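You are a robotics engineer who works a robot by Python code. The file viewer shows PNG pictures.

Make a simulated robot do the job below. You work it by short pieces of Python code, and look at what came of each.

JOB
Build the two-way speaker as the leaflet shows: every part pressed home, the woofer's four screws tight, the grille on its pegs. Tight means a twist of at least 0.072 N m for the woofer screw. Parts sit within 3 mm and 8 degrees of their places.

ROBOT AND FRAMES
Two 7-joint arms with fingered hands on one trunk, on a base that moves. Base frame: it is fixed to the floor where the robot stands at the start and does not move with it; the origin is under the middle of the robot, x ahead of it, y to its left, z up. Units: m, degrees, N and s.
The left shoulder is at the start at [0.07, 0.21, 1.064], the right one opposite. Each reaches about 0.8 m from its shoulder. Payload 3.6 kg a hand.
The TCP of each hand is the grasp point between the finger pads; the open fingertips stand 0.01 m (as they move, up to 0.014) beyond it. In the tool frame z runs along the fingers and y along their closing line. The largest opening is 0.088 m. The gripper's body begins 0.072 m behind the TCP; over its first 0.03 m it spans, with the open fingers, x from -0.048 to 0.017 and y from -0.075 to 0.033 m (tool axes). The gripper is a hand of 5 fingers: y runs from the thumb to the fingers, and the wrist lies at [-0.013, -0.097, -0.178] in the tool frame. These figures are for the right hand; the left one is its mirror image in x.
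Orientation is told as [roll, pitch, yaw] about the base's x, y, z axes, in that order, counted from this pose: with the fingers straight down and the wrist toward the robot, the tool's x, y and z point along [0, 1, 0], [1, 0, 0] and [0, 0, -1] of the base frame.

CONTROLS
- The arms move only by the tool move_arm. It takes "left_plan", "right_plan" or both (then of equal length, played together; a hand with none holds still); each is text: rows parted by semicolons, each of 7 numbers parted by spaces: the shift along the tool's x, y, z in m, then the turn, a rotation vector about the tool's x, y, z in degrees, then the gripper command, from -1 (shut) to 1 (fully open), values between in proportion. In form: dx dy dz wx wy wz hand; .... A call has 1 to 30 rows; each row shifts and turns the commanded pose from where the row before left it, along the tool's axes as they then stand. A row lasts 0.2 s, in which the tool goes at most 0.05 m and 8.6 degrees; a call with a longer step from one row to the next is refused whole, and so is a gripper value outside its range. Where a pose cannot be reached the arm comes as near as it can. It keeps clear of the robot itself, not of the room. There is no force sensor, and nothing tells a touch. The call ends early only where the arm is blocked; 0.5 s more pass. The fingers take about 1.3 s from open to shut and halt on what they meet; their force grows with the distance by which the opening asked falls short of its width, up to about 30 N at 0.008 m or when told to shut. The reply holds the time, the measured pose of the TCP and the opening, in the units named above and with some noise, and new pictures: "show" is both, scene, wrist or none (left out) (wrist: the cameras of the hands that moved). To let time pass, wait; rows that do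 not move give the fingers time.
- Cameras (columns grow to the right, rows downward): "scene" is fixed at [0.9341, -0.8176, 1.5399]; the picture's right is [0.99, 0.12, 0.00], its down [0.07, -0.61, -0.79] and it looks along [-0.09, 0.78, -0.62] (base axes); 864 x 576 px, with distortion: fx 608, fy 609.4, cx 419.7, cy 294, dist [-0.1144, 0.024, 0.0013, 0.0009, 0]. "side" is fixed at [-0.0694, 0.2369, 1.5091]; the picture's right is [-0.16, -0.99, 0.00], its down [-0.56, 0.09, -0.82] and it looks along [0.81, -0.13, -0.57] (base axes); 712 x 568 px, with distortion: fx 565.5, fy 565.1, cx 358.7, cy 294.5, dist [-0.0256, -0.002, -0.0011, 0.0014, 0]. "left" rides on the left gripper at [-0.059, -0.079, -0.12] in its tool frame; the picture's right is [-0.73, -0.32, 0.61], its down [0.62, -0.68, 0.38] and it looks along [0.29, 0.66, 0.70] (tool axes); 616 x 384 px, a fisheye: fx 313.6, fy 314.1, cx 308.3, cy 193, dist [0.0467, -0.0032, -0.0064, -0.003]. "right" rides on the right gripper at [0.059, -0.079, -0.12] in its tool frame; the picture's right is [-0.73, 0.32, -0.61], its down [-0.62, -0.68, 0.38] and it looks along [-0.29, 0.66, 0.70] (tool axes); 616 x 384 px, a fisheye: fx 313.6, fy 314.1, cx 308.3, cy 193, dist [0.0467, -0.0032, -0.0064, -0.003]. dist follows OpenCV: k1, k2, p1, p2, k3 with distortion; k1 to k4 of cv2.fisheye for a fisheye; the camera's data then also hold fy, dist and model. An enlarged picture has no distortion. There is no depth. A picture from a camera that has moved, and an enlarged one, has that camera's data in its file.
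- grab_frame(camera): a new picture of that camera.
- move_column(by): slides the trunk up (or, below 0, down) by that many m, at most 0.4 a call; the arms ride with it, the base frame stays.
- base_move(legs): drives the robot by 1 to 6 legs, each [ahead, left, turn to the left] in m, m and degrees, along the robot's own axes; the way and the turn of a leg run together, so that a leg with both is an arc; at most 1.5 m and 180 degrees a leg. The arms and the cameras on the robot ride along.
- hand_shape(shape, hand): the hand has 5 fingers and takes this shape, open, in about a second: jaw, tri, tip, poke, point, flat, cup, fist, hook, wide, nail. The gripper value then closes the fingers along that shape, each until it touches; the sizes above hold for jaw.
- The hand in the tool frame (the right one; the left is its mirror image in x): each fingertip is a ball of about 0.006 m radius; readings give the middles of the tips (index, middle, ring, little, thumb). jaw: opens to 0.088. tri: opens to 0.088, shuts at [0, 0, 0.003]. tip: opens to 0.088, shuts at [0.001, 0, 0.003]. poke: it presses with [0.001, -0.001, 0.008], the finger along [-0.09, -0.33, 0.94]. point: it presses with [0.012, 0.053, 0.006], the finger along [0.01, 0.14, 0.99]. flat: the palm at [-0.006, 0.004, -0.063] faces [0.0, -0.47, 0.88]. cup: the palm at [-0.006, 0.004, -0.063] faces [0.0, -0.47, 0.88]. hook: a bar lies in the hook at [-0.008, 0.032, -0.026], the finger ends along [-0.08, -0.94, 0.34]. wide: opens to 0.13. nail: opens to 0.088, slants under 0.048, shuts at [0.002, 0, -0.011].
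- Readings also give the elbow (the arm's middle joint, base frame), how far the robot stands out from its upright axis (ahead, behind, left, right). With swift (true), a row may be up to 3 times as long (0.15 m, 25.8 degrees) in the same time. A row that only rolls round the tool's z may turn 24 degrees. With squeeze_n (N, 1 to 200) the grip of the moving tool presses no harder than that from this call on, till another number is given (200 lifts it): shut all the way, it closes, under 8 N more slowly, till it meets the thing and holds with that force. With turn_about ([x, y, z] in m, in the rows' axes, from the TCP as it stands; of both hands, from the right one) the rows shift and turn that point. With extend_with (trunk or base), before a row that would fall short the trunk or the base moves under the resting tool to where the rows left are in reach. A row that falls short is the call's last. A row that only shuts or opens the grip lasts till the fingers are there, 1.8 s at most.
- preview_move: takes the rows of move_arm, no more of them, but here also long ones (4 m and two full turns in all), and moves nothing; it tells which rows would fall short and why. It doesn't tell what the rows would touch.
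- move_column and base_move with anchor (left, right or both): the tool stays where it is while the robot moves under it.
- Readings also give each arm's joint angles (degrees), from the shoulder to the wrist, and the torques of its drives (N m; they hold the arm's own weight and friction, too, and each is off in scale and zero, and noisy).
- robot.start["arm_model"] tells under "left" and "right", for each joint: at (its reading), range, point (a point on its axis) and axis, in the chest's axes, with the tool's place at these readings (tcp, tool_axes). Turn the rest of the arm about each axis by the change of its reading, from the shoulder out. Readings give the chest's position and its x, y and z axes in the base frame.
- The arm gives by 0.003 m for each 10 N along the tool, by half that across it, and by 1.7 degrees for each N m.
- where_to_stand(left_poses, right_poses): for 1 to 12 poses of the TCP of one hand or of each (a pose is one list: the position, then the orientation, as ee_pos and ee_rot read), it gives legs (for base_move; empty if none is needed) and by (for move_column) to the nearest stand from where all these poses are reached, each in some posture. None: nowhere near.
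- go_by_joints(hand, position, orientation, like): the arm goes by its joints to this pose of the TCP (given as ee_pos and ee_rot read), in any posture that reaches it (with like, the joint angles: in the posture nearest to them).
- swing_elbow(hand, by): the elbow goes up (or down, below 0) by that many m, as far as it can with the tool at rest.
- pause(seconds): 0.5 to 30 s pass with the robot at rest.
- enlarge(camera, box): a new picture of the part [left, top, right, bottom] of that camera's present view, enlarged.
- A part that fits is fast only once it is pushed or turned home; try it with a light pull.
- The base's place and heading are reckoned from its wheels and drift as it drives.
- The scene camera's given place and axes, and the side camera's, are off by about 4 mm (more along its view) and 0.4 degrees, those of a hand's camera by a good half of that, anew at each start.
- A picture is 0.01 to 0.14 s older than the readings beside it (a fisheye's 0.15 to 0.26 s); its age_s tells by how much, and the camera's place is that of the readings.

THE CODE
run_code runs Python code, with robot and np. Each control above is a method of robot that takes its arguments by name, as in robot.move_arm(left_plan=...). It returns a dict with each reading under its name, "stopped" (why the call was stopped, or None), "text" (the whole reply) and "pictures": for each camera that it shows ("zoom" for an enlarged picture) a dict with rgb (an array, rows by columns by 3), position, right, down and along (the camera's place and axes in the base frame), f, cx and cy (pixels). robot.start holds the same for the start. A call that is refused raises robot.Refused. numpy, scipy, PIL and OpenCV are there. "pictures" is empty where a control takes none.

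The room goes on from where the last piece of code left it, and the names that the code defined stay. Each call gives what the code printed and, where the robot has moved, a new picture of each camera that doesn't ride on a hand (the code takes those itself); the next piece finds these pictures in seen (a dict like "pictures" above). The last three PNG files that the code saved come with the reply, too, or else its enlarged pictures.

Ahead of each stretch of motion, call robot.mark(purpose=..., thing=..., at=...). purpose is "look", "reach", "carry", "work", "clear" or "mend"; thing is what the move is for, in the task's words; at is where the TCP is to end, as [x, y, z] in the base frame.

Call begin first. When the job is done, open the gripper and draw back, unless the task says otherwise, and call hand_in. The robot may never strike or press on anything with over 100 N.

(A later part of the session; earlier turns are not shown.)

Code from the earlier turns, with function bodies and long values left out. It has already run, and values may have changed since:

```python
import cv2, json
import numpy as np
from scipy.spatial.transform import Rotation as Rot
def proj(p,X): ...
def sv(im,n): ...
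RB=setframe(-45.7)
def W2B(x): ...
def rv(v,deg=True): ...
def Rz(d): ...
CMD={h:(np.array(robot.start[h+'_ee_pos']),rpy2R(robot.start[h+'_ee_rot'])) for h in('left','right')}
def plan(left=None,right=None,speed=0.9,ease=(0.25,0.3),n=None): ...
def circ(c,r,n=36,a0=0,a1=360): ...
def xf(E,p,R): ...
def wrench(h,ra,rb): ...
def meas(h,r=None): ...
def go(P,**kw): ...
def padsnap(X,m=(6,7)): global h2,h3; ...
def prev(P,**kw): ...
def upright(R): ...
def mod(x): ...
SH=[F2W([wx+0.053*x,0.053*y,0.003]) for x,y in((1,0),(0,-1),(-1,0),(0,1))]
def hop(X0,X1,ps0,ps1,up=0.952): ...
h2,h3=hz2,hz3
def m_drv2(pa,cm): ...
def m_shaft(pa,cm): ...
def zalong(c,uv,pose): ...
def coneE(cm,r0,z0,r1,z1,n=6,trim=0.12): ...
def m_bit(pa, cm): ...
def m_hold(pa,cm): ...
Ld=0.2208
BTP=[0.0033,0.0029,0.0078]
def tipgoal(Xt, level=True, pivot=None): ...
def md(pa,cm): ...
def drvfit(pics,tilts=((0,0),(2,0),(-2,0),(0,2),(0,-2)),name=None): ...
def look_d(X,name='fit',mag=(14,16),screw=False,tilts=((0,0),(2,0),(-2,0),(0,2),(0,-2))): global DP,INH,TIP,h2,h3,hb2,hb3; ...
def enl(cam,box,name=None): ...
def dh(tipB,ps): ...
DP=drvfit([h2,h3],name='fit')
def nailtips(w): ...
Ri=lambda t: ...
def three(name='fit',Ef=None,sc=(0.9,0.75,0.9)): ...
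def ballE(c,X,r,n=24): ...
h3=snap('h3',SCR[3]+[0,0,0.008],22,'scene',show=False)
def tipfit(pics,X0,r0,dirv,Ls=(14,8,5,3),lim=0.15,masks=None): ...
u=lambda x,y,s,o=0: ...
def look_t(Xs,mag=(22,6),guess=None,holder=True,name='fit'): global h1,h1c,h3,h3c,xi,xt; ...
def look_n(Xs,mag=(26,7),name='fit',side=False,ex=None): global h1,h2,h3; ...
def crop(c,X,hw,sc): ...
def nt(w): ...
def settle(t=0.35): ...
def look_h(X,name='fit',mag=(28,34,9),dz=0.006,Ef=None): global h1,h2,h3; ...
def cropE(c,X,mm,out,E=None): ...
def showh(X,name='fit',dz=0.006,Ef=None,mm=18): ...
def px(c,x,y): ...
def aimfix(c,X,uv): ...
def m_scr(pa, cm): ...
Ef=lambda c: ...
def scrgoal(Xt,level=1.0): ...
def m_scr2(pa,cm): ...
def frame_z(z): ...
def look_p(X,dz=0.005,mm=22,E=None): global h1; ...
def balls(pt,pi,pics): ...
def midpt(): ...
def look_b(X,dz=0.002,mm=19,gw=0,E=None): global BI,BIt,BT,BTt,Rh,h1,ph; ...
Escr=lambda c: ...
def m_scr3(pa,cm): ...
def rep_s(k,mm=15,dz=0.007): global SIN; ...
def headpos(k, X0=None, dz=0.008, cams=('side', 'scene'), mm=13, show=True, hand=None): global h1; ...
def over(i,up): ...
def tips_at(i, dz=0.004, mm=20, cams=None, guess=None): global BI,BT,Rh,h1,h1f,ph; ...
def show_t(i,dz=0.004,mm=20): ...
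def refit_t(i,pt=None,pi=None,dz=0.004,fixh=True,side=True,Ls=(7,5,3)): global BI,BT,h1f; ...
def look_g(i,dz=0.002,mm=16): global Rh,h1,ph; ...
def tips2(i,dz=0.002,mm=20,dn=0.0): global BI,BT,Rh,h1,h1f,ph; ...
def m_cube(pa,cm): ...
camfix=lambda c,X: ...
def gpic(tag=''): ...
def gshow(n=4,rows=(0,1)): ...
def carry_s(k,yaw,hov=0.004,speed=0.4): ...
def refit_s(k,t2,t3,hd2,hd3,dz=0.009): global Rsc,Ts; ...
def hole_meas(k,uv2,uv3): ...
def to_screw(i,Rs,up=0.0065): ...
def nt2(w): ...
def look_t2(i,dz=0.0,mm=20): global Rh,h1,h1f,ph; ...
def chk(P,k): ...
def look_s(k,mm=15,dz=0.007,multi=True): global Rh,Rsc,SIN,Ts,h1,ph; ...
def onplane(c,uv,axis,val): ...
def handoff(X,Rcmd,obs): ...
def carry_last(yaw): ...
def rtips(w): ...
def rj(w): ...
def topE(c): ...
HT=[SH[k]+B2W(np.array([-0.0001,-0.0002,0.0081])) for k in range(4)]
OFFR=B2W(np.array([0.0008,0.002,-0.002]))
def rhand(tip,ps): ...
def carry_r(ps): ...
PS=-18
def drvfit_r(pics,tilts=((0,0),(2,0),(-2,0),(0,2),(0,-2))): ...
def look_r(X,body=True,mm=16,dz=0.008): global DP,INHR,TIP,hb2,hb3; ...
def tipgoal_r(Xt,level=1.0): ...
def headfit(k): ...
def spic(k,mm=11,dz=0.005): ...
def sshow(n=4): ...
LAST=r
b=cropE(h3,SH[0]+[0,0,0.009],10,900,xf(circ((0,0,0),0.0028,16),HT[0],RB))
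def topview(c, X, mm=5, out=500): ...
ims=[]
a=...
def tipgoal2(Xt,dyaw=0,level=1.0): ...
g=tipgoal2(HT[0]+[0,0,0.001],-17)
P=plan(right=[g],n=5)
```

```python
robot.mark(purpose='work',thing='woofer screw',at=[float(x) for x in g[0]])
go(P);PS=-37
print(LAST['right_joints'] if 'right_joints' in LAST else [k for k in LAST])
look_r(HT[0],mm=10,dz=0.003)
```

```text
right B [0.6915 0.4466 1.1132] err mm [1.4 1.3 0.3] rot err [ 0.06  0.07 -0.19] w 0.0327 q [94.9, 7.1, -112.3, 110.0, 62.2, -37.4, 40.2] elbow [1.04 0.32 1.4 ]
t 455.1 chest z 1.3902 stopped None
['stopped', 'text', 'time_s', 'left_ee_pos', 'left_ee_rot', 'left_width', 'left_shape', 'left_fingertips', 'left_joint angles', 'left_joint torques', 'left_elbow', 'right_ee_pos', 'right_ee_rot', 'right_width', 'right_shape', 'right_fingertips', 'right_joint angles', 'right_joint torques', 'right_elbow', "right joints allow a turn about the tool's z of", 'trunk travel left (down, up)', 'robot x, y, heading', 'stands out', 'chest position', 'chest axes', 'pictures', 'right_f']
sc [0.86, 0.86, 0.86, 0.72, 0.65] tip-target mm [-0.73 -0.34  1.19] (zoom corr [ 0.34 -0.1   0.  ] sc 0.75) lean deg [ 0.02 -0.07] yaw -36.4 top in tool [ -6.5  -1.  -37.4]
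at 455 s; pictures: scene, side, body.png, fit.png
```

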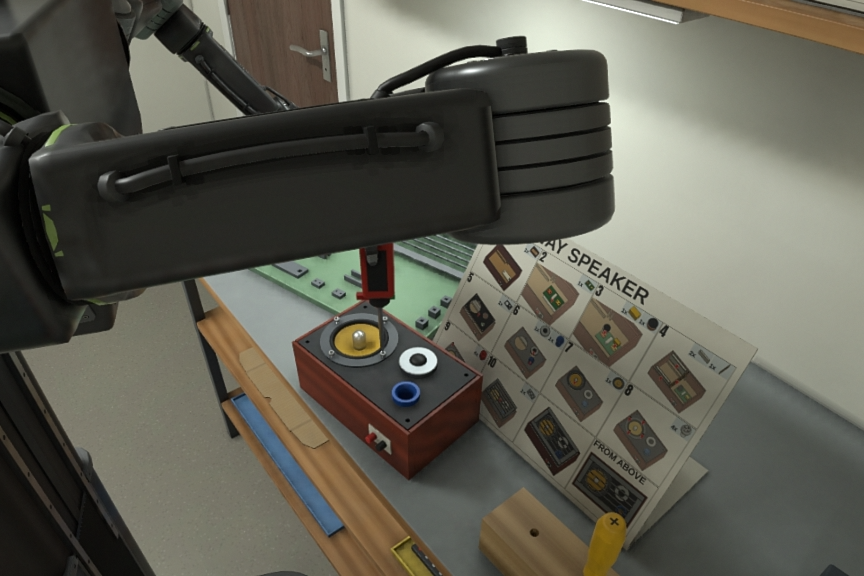

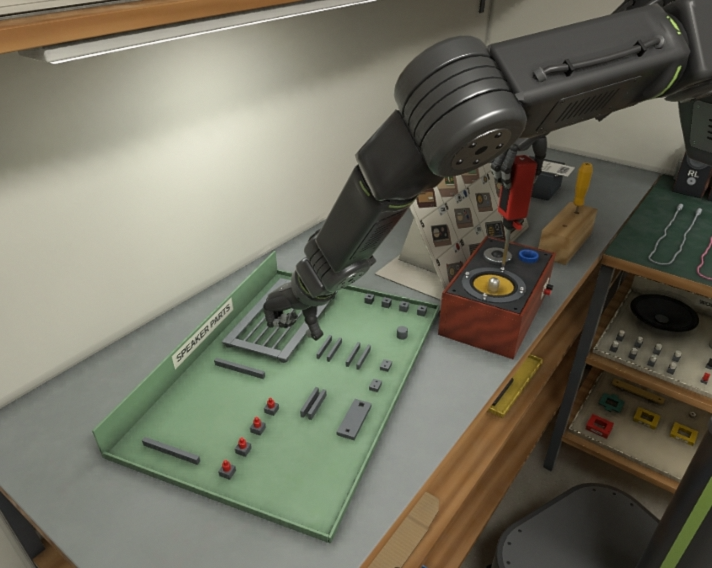

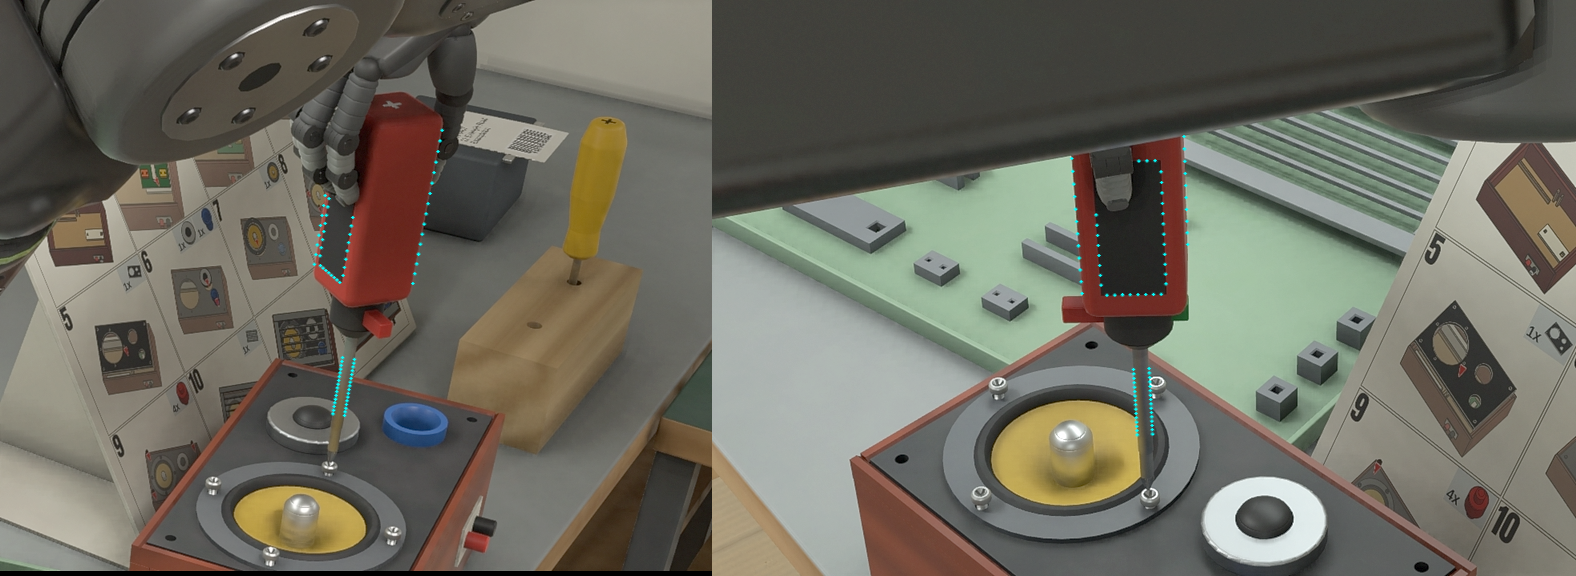

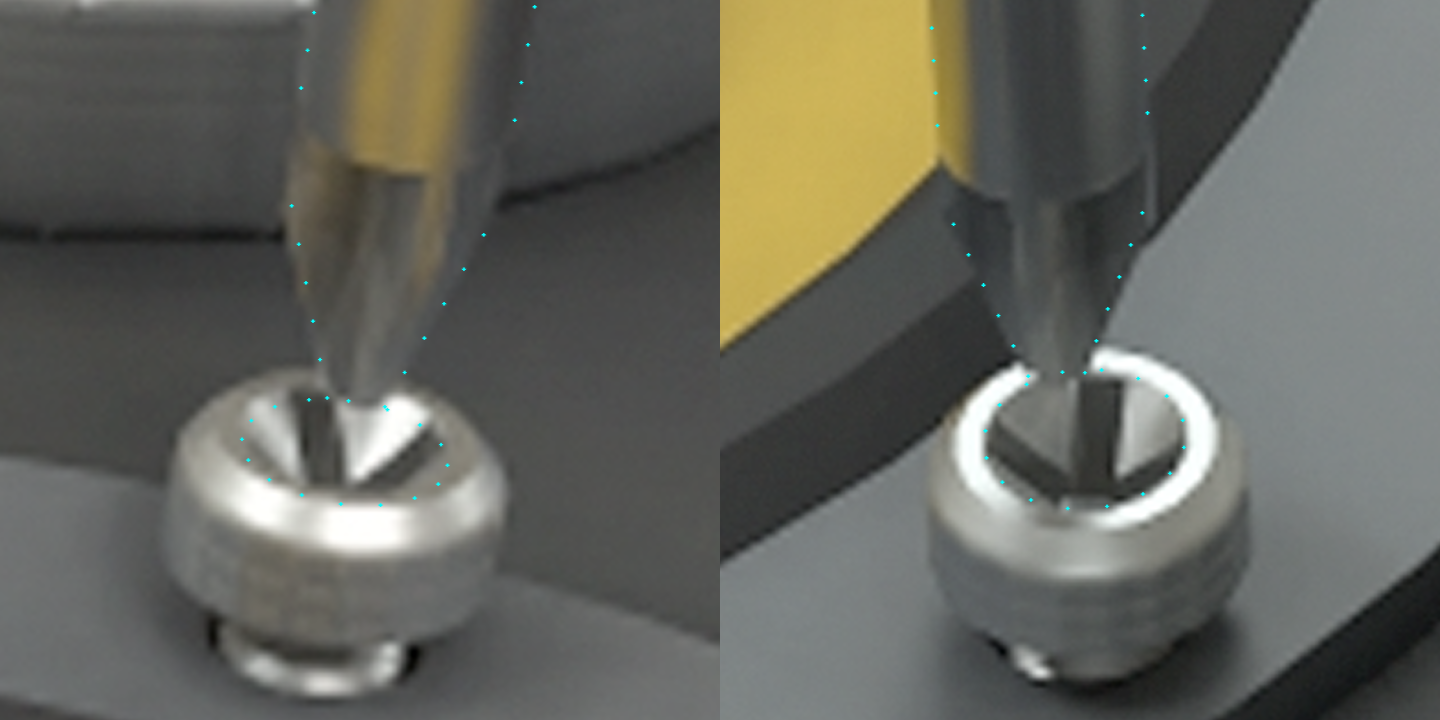

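```python
def nudge(du,dv,dz,n=3,h='right',dyaw=0,**kw):
    pc,Rc=CMD[h];g=(pc+RB@np.array([du,dv,dz])*0.001,Rz(dyaw)@Rc)
    return go(plan(**{h:[g]},n=n),**kw)
r0=LAST
nudge(0.75,0.35,-2.6)
look_r(HT[0],body=False,mm=10,dz=0.003)
```

```text
right B [0.6919 0.4476 1.1112] err mm [1.  2.  0.9] rot err [ 0.    0.06 -0.08] w 0.0327 q [94.6, 7.0, -112.5, 109.7, 62.1, -37.2, 40.0] elbow [1.03 0.32 1.4 ]
t 456.1 chest z 1.3902 stopped None
tip-target mm [-0.67 -0.82 -0.82] (zoom corr [-0.31 -1.35  0.  ] sc 0.70) lean deg [ 0.02 -0.01] yaw -36.3 top in tool [ -5.3  -1.5 -37.4]
at 456 s; pictures: scene, side, fit.png
```

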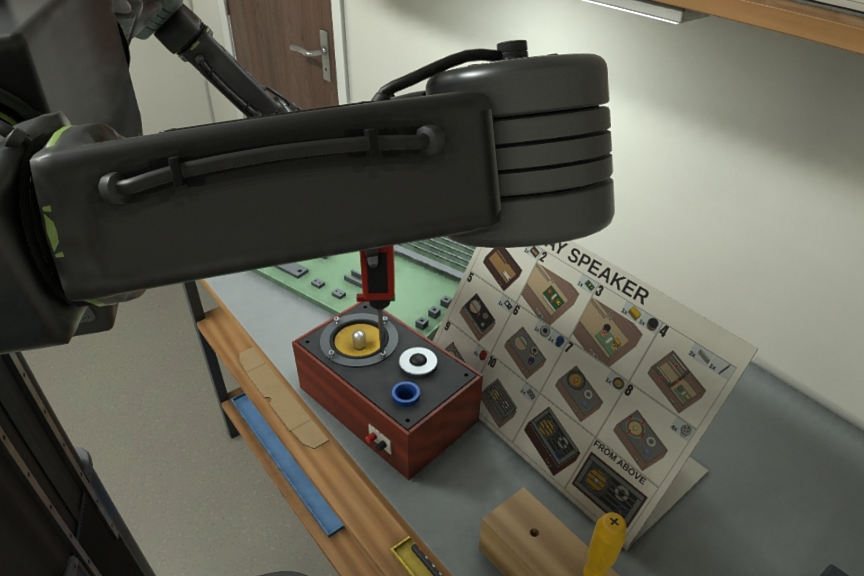

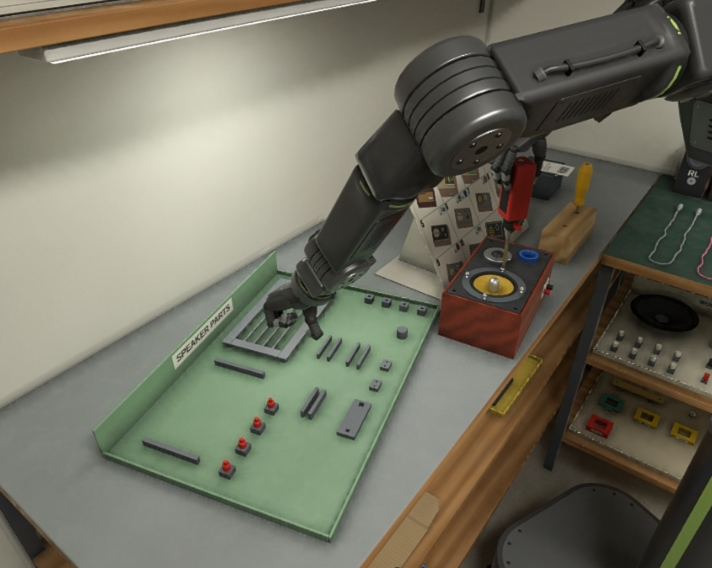

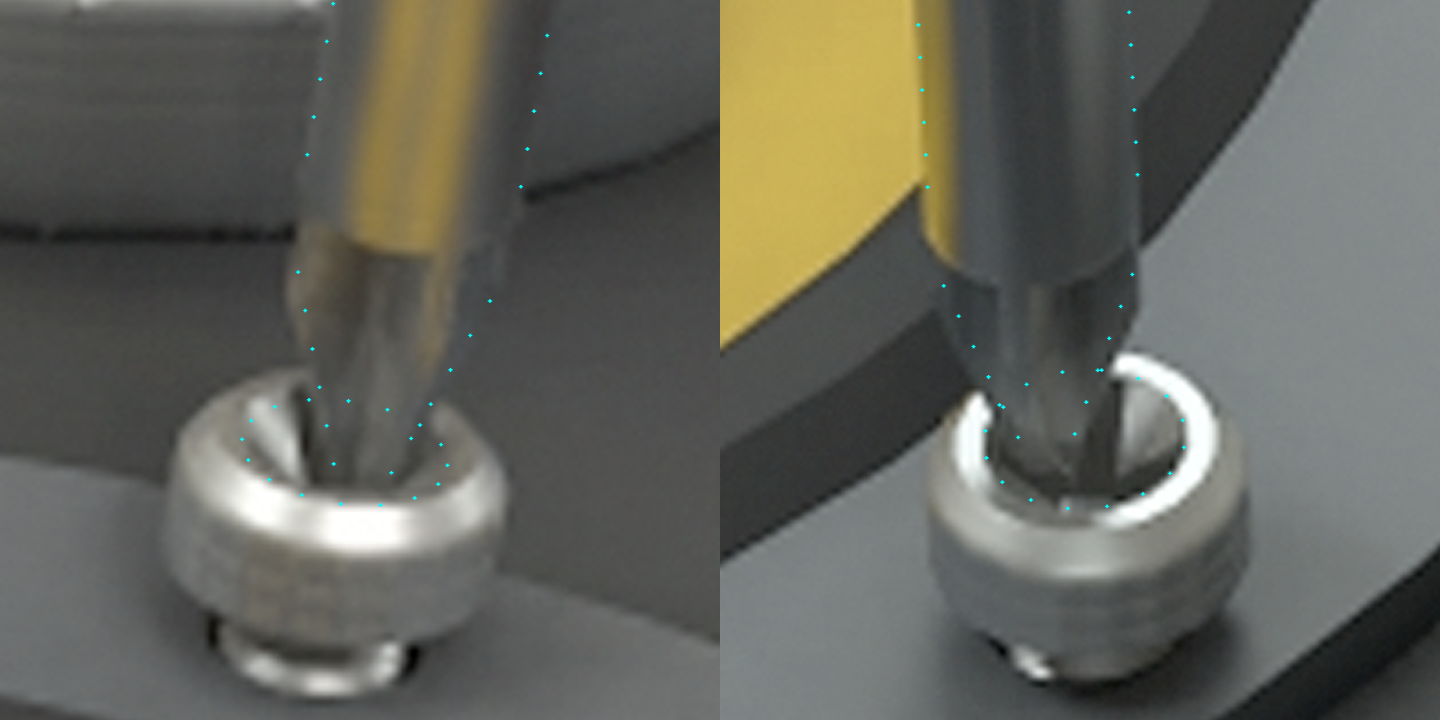

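```python
nudge(0.7,0.85,-0.7)
look_r(HT[0],body=False,mm=10,dz=0.003)
```

```text
right B [0.6913 0.4487 1.1099] err mm [-0.2  2.2  0.3] rot err [ 0.05  0.12 -0.01] w 0.0327 q [94.5, 7.1, -112.6, 109.6, 62.1, -37.0, 39.8] elbow [1.03 0.32 1.4 ]
t 456.8 chest z 1.3902 stopped None
tip-target mm [ 0.15  0.05 -2.17] (zoom corr [ 1.53 -0.32  0.  ] sc 0.71) lean deg [ 0.08 -0.05] yaw -36.3 top in tool [ -5.9  -3.  -37.3]
at 457 s; pictures: scene, side, fit.png
```

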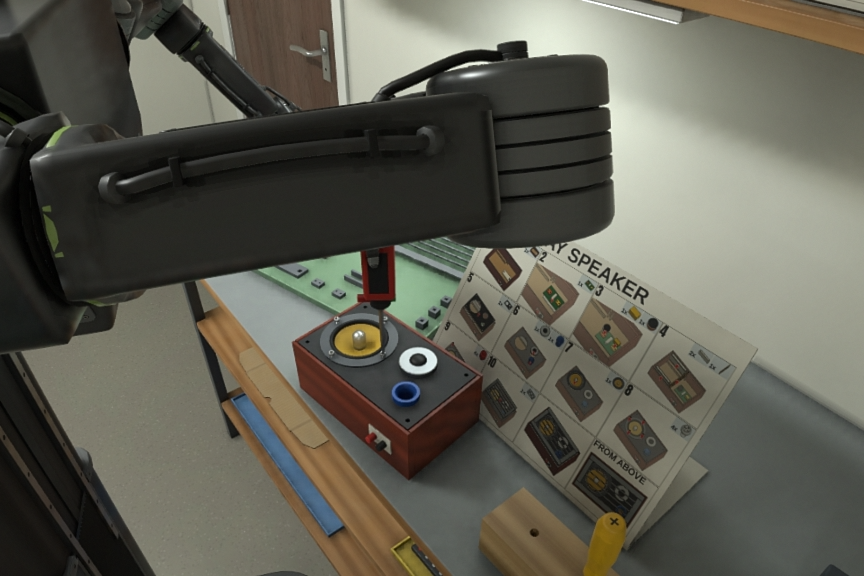

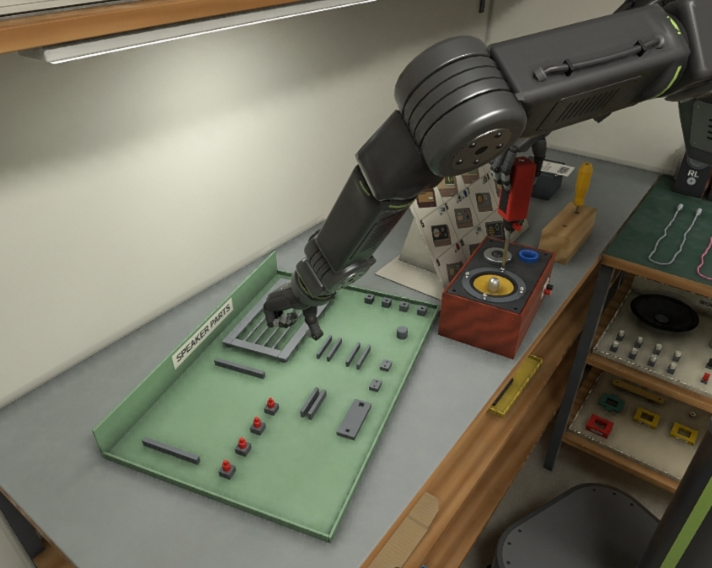

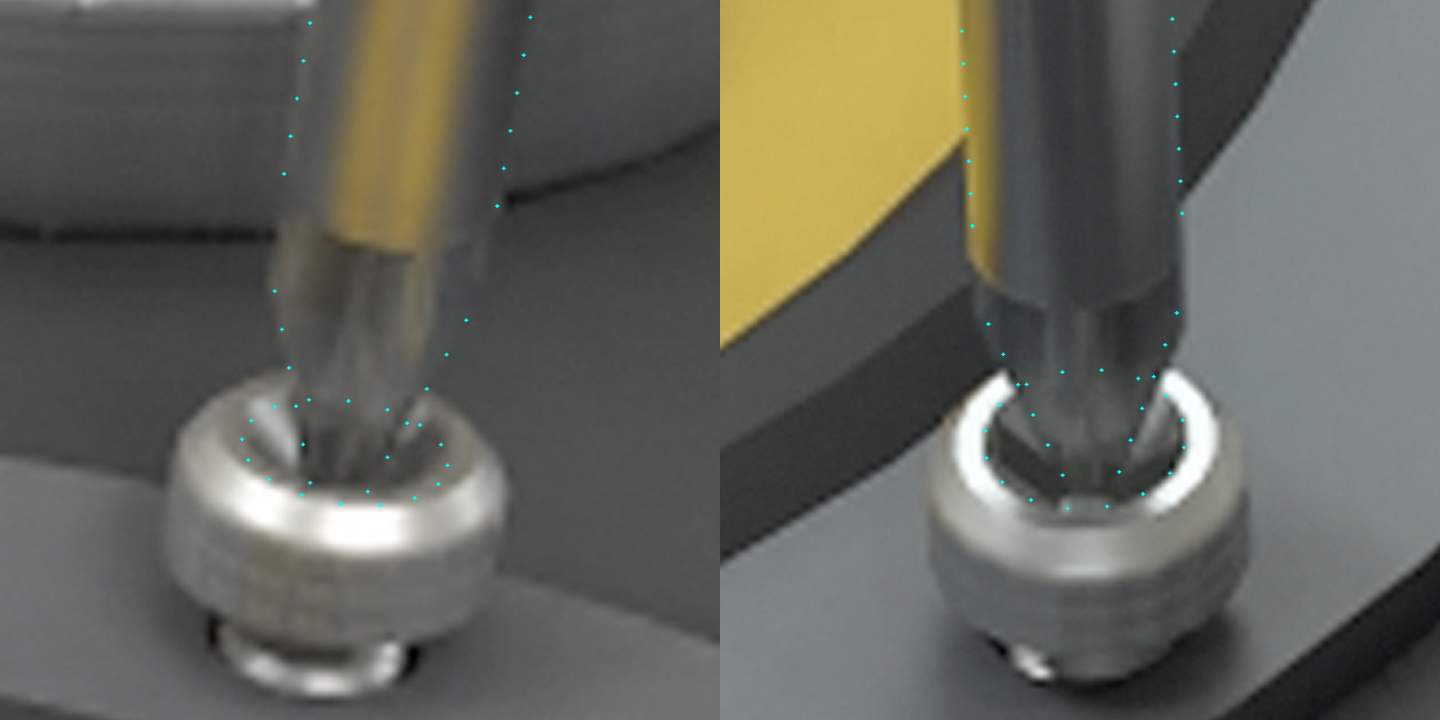

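```python
r0=LAST
nudge(0.0,0.2,-2.5)
look_r(HT[0],body=False,mm=10,dz=0.003)
print(wrench('right',r0,LAST))
```

```text
right B [0.6924 0.4483 1.1082] err mm [0.9 1.6 1.1] rot err [ 0.12  0.11 -0.09] w 0.0324 q [94.2, 7.1, -112.7, 109.4, 61.8, -37.0, 39.8] elbow [1.03 0.32 1.4 ]
t 457.7 chest z 1.3902 stopped None
tip-target mm [ 0.03  0.38 -3.81] (zoom corr [-1.24  0.53  0.  ] sc 0.66) lean deg [ 0.07 -0.13] yaw -36.3 top in tool [ -5.6  -1.7 -37.4]
(array([ 0.3908, -2.9944, -1.1941]), array([ 0.7211,  0.3714, -0.5145]))
at 458 s; pictures: scene, side, fit.png
```

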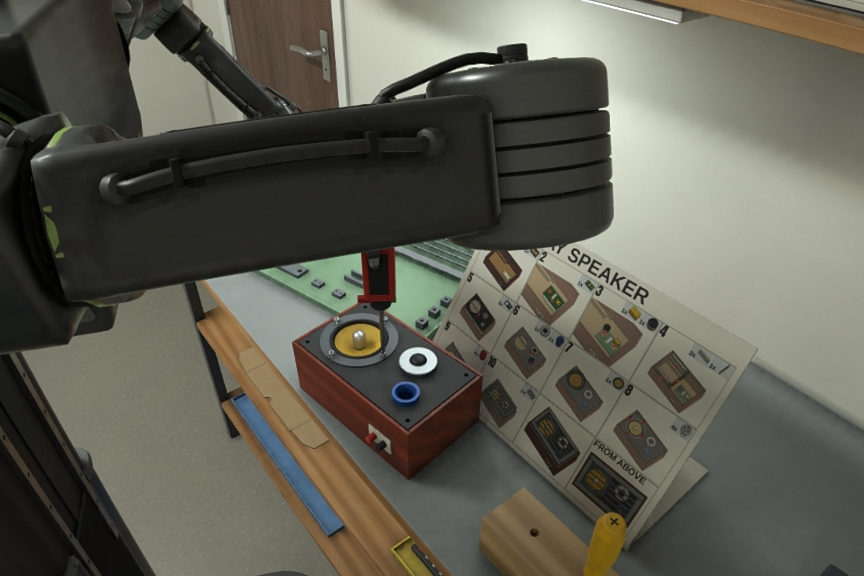

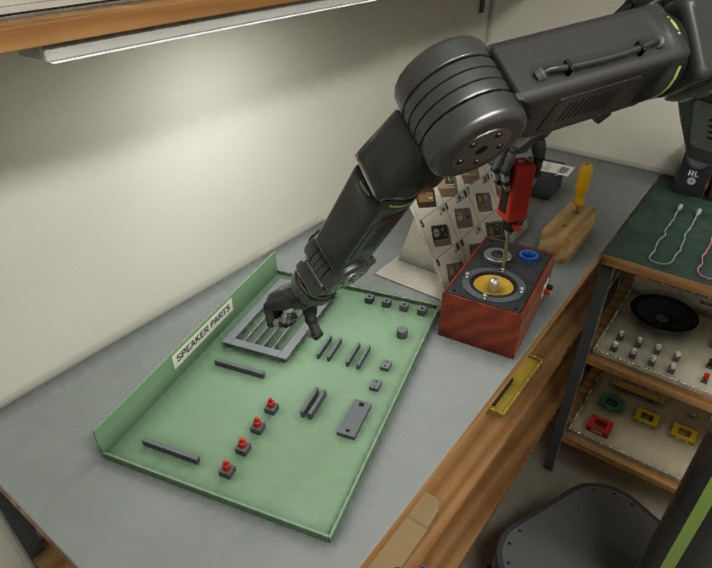

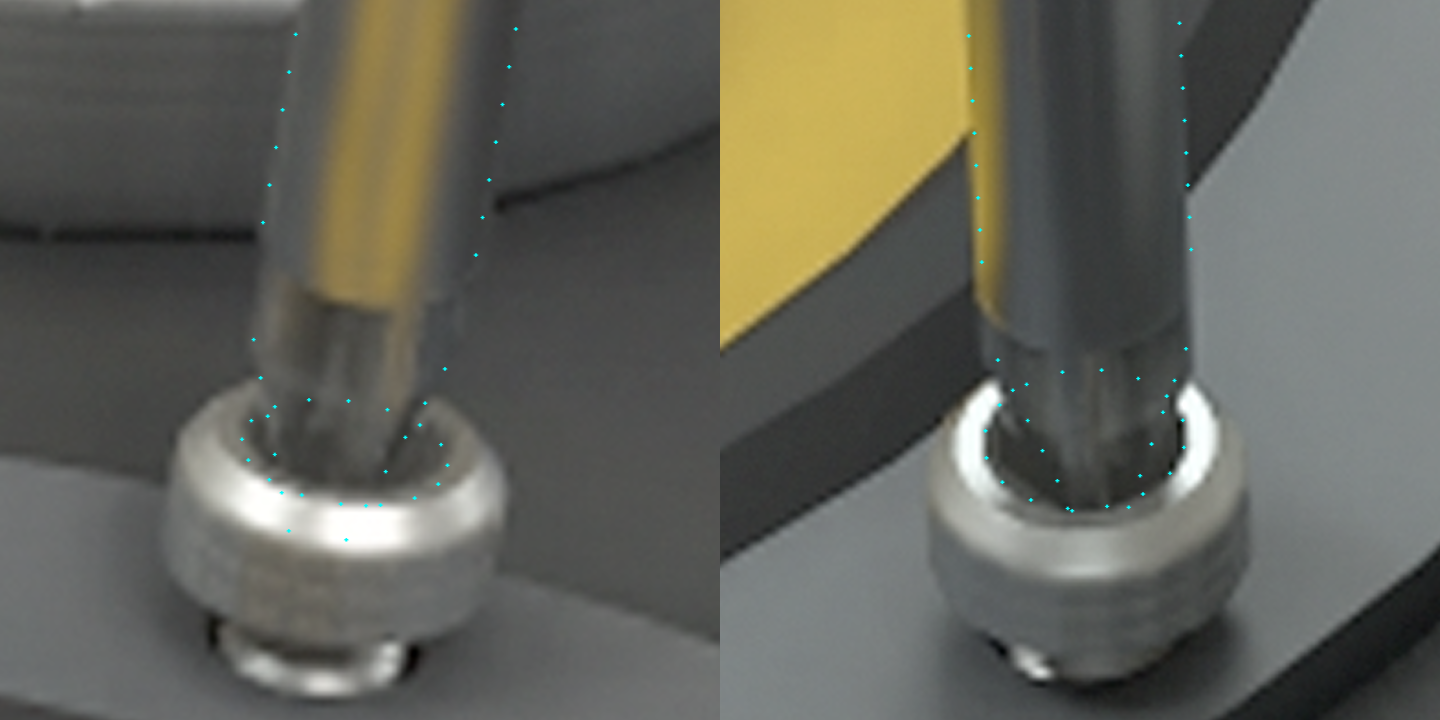

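```python
SQ=[]
spic(0,mm=8,dz=0.007)
spic(0,mm=8,dz=0.007)
spic(0,mm=8,dz=0.007)
sshow(3)
print(h2.get('age_s'),h2.keys())
```

```text
[457.7, 457.7, 457.7]
0.091 dict_keys(['position', 'right', 'down', 'along', 'f', 'cx', 'cy', 'age_s', 'rgb', 'cam', 'st', 'sph', 'hand', '_M'])
at 458 s; pictures: fit.png
```

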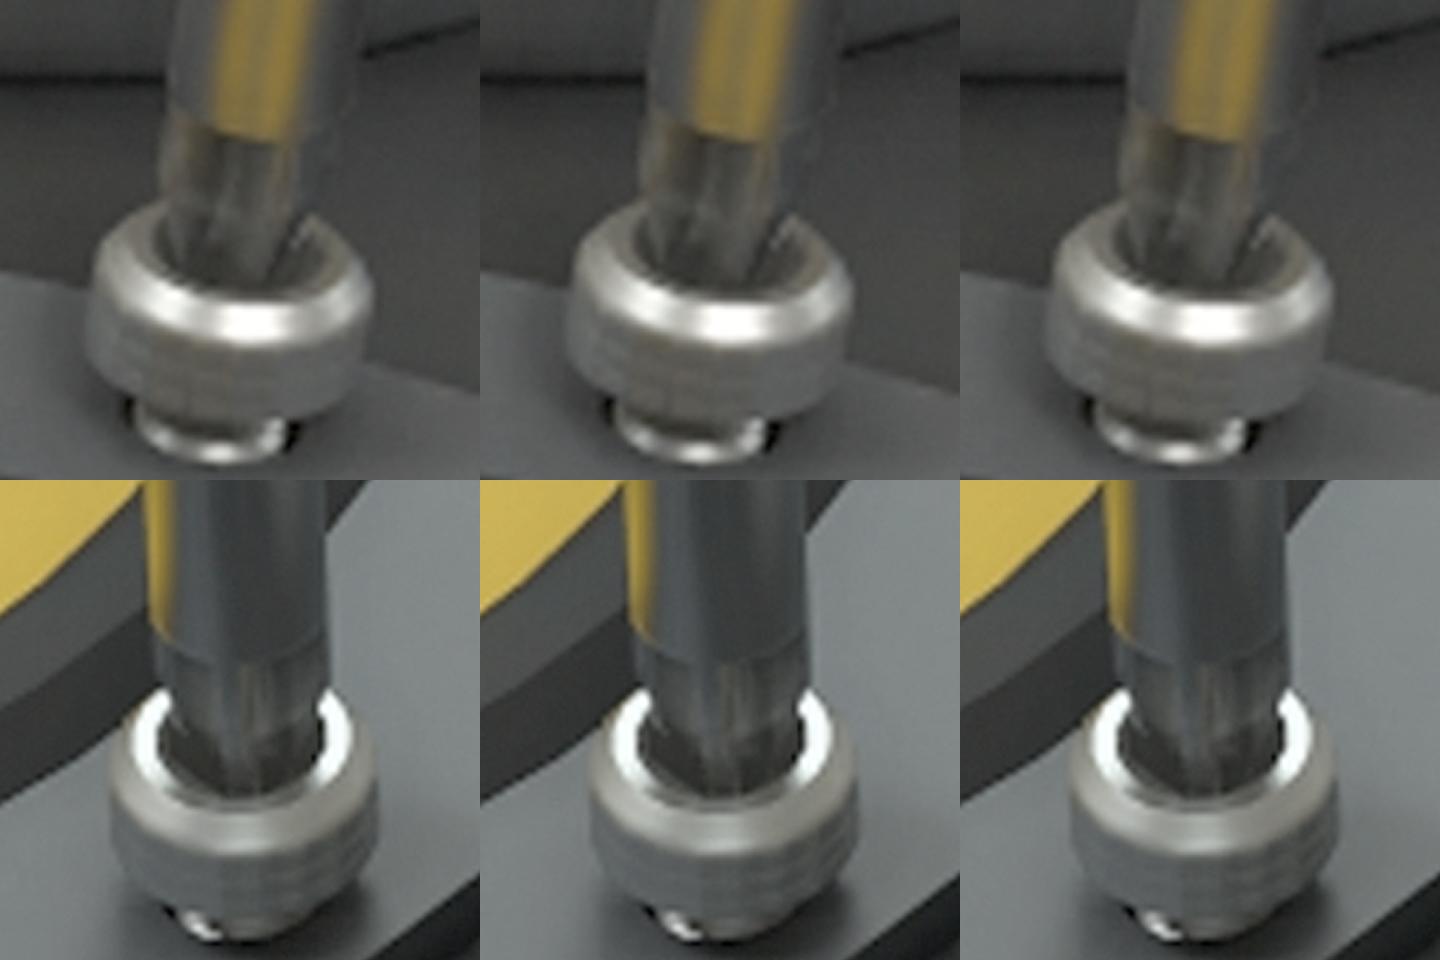

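```python
r1=LAST
nudge(0.0,-0.2,-1.5)
spic(0,mm=8,dz=0.007)
spic(0,mm=8,dz=0.007)
sshow(3)
print(wrench('right',r1,LAST))
```

```text
right B [0.6919 0.4483 1.1079] err mm [0.4 1.9 2.4] rot err [ 0.13  0.11 -0.09] w 0.0324 q [94.2, 7.0, -112.7, 109.3, 61.8, -37.0, 39.8] elbow [1.03 0.32 1.4 ]
t 458.4 chest z 1.3902 stopped None
[457.7, 458.4, 458.4]
(array([ 0.1061, -0.3334, -1.8399]), array([ 0.115 , -0.1221, -0.0835]))
at 458 s; pictures: scene, side, fit.png
```

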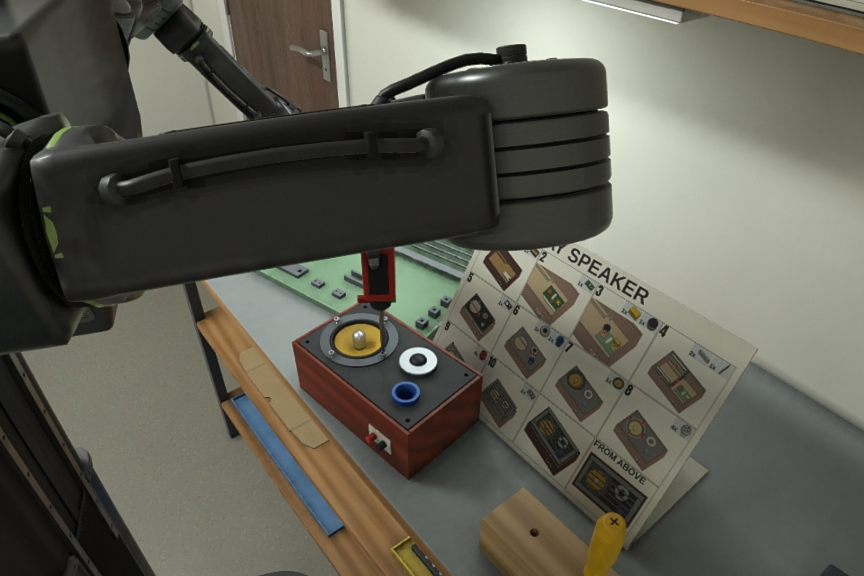

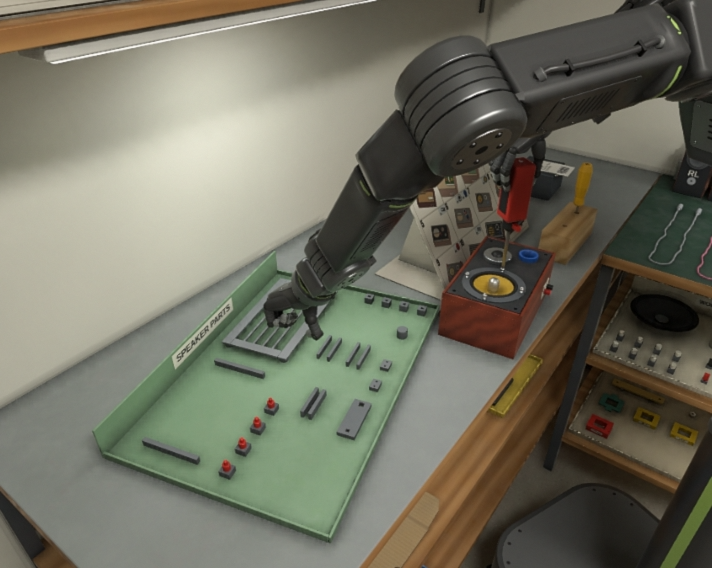

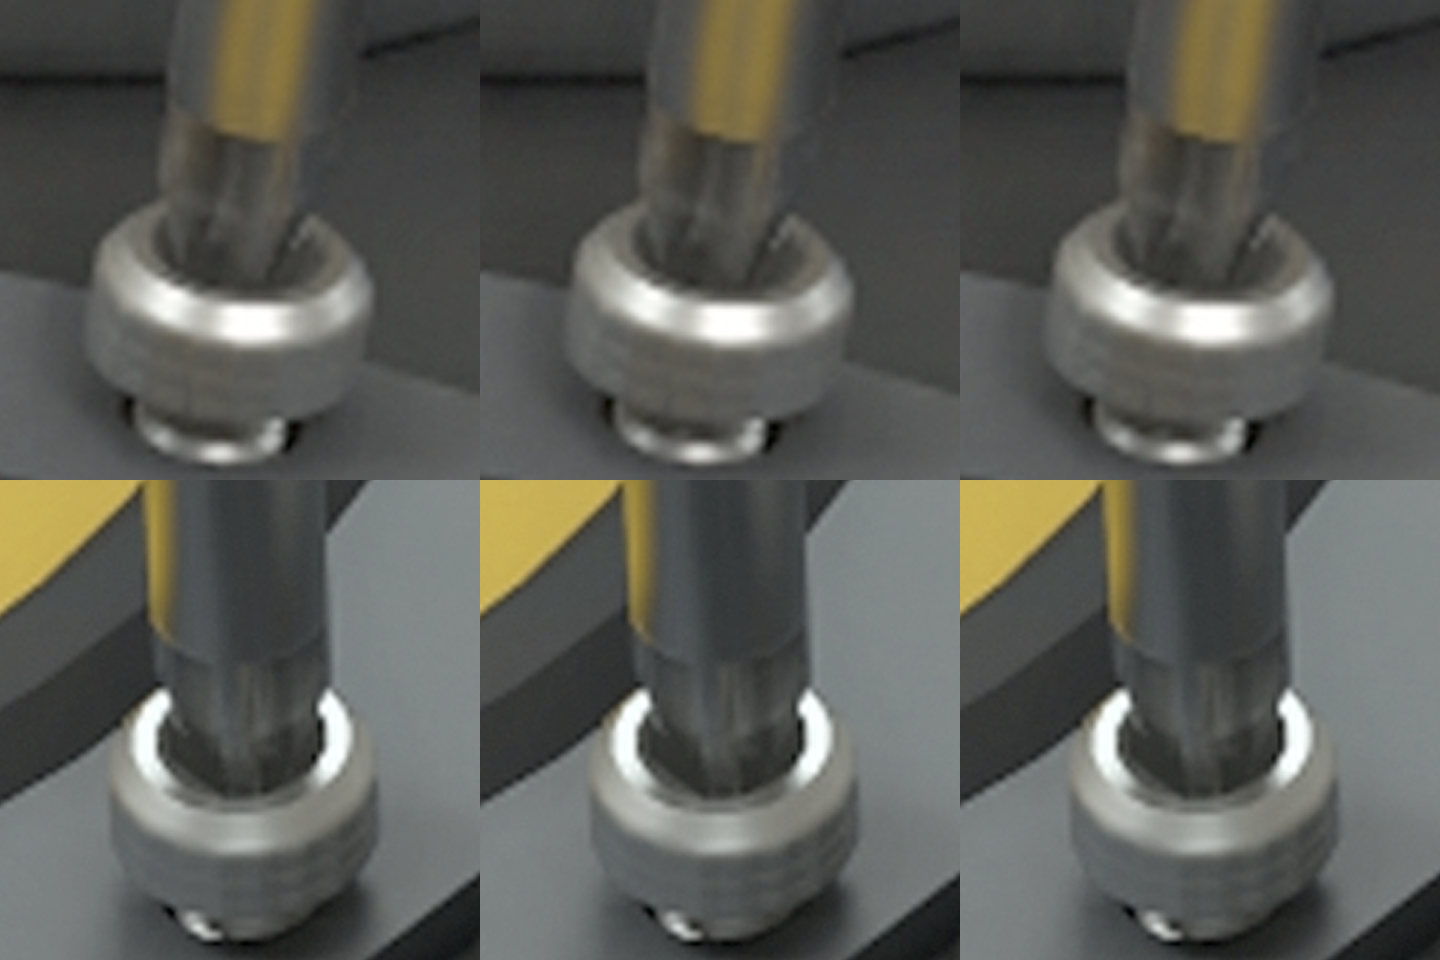

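```python
nudge(0.0,0.0,-3.0,n=4)
spic(0,mm=8,dz=0.007)
print(wrench('right',r1,LAST))
spic(0,mm=8,dz=0.007)
spic(0,mm=8,dz=0.007)
sshow(4)
```

```text
right B [0.6915 0.4475 1.1066] err mm [-0.1  1.   4.1] rot err [ 0.2   0.08 -0.05] w 0.0324 q [93.9, 7.0, -112.8, 109.2, 61.5, -37.0, 39.8] elbow [1.03 0.32 1.4 ]
t 459.5 chest z 1.391 stopped None
(array([ -3.1156,   4.3048, -10.4543]), array([-0.7638, -0.7408,  0.2315]))
[458.4, 459.5, 459.5, 459.5]
at 460 s; pictures: scene, side, fit.png
```

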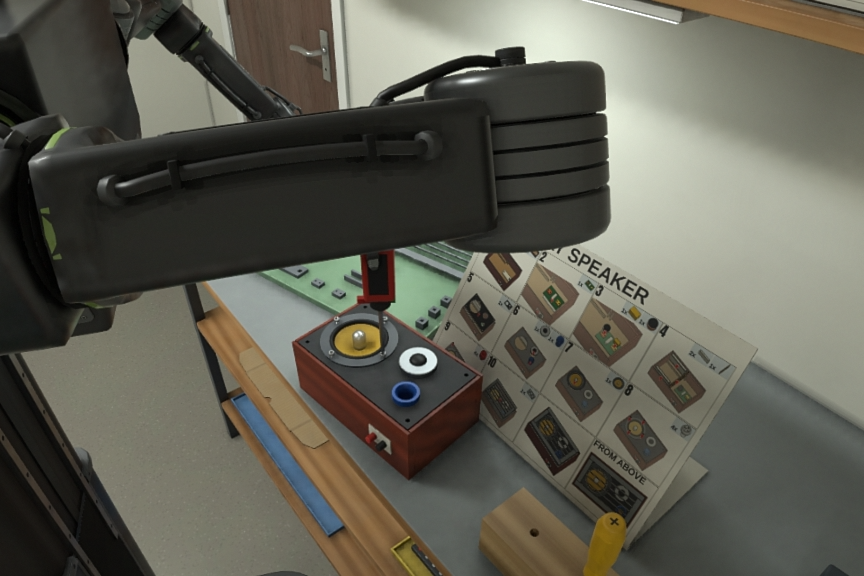

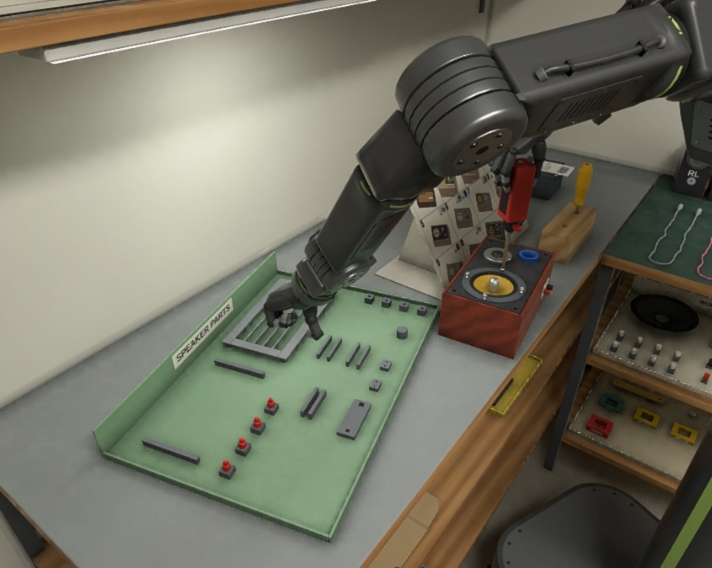

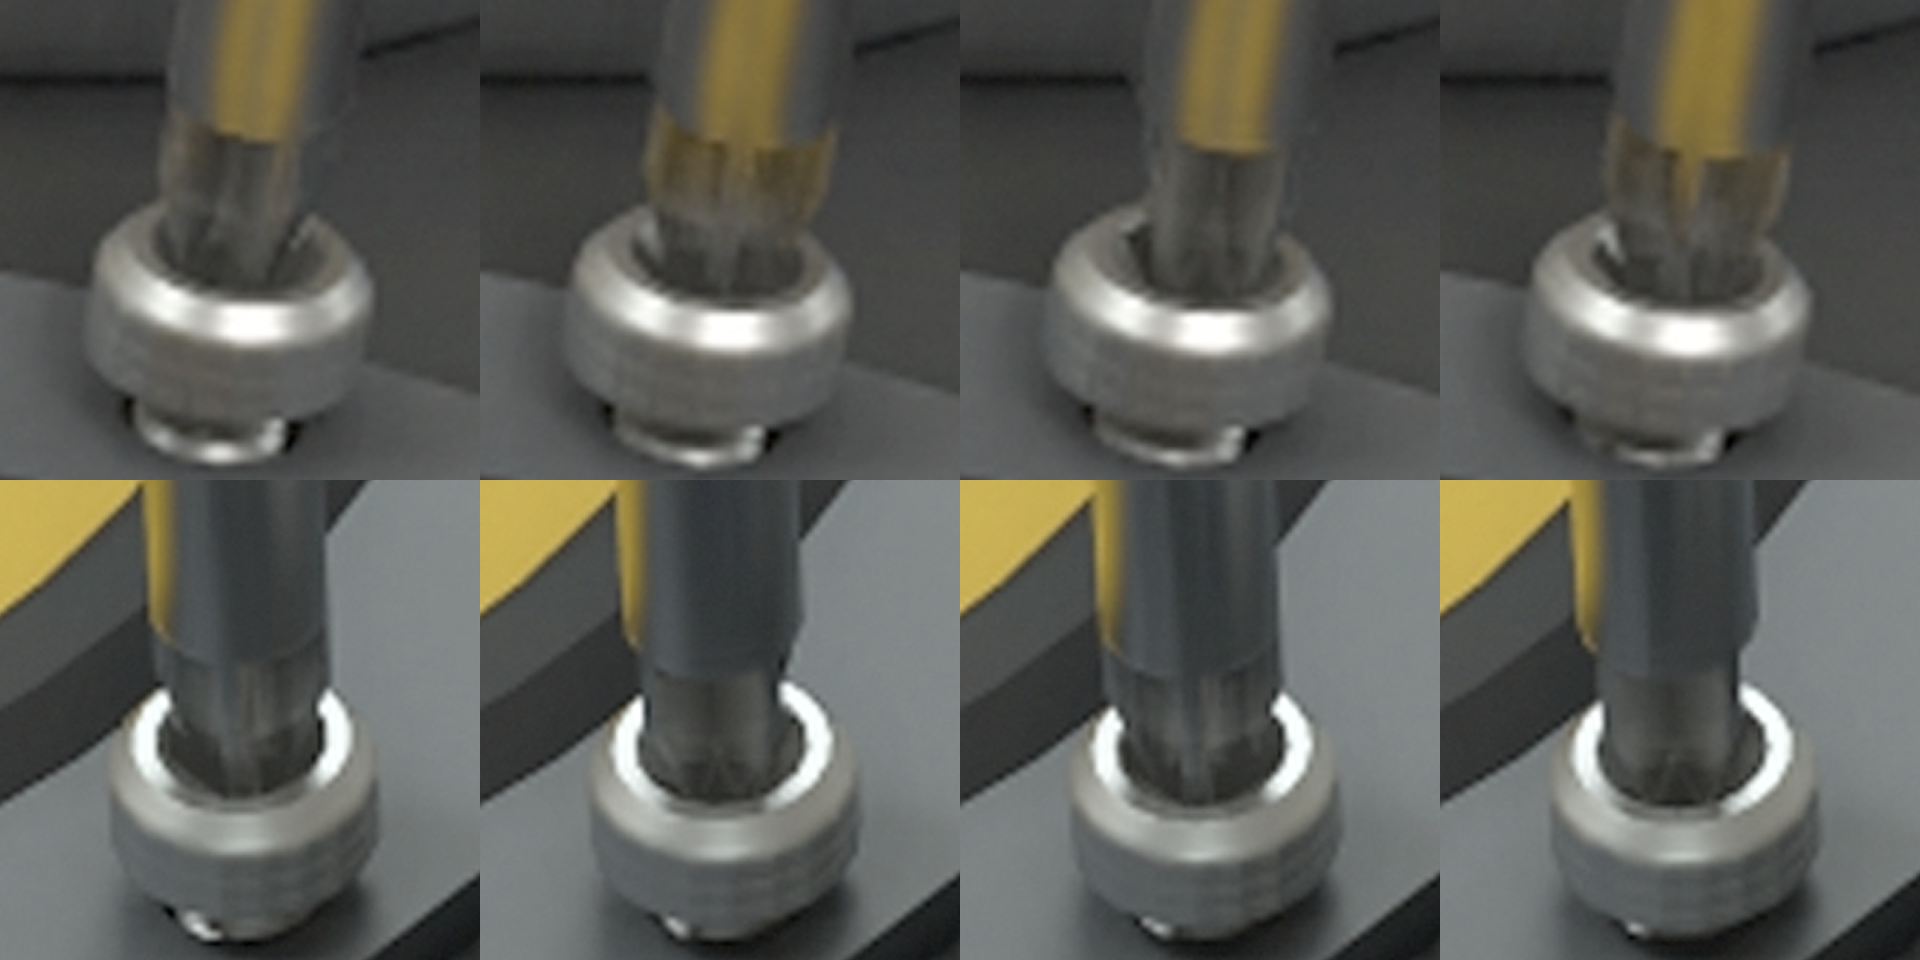

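```python
spic(0,mm=8,dz=0.007)
nudge(0.1,0.4,-2.5,n=6)
spic(0,mm=8,dz=0.007)
print(wrench('right',r1,LAST))
spic(0,mm=8,dz=0.007)
spic(0,mm=8,dz=0.007)
sshow(4)
```

```text
right B [0.6921 0.4491 1.105 ] err mm [0.4 2.2 4.9] rot err [0.21 0.04 0.29] w 0.0337 q [93.7, 6.9, -113.0, 108.8, 61.7, -36.6, 39.1] elbow [1.03 0.32 1.4 ]
t 464.4 chest z 1.3909 stopped None
(array([-2.9206,  6.4826, -8.8673]), array([-1.3656, -1.1358,  0.3436]))
[459.5, 464.4, 464.4, 464.4]
at 465 s; pictures: scene, side, fit.png
```

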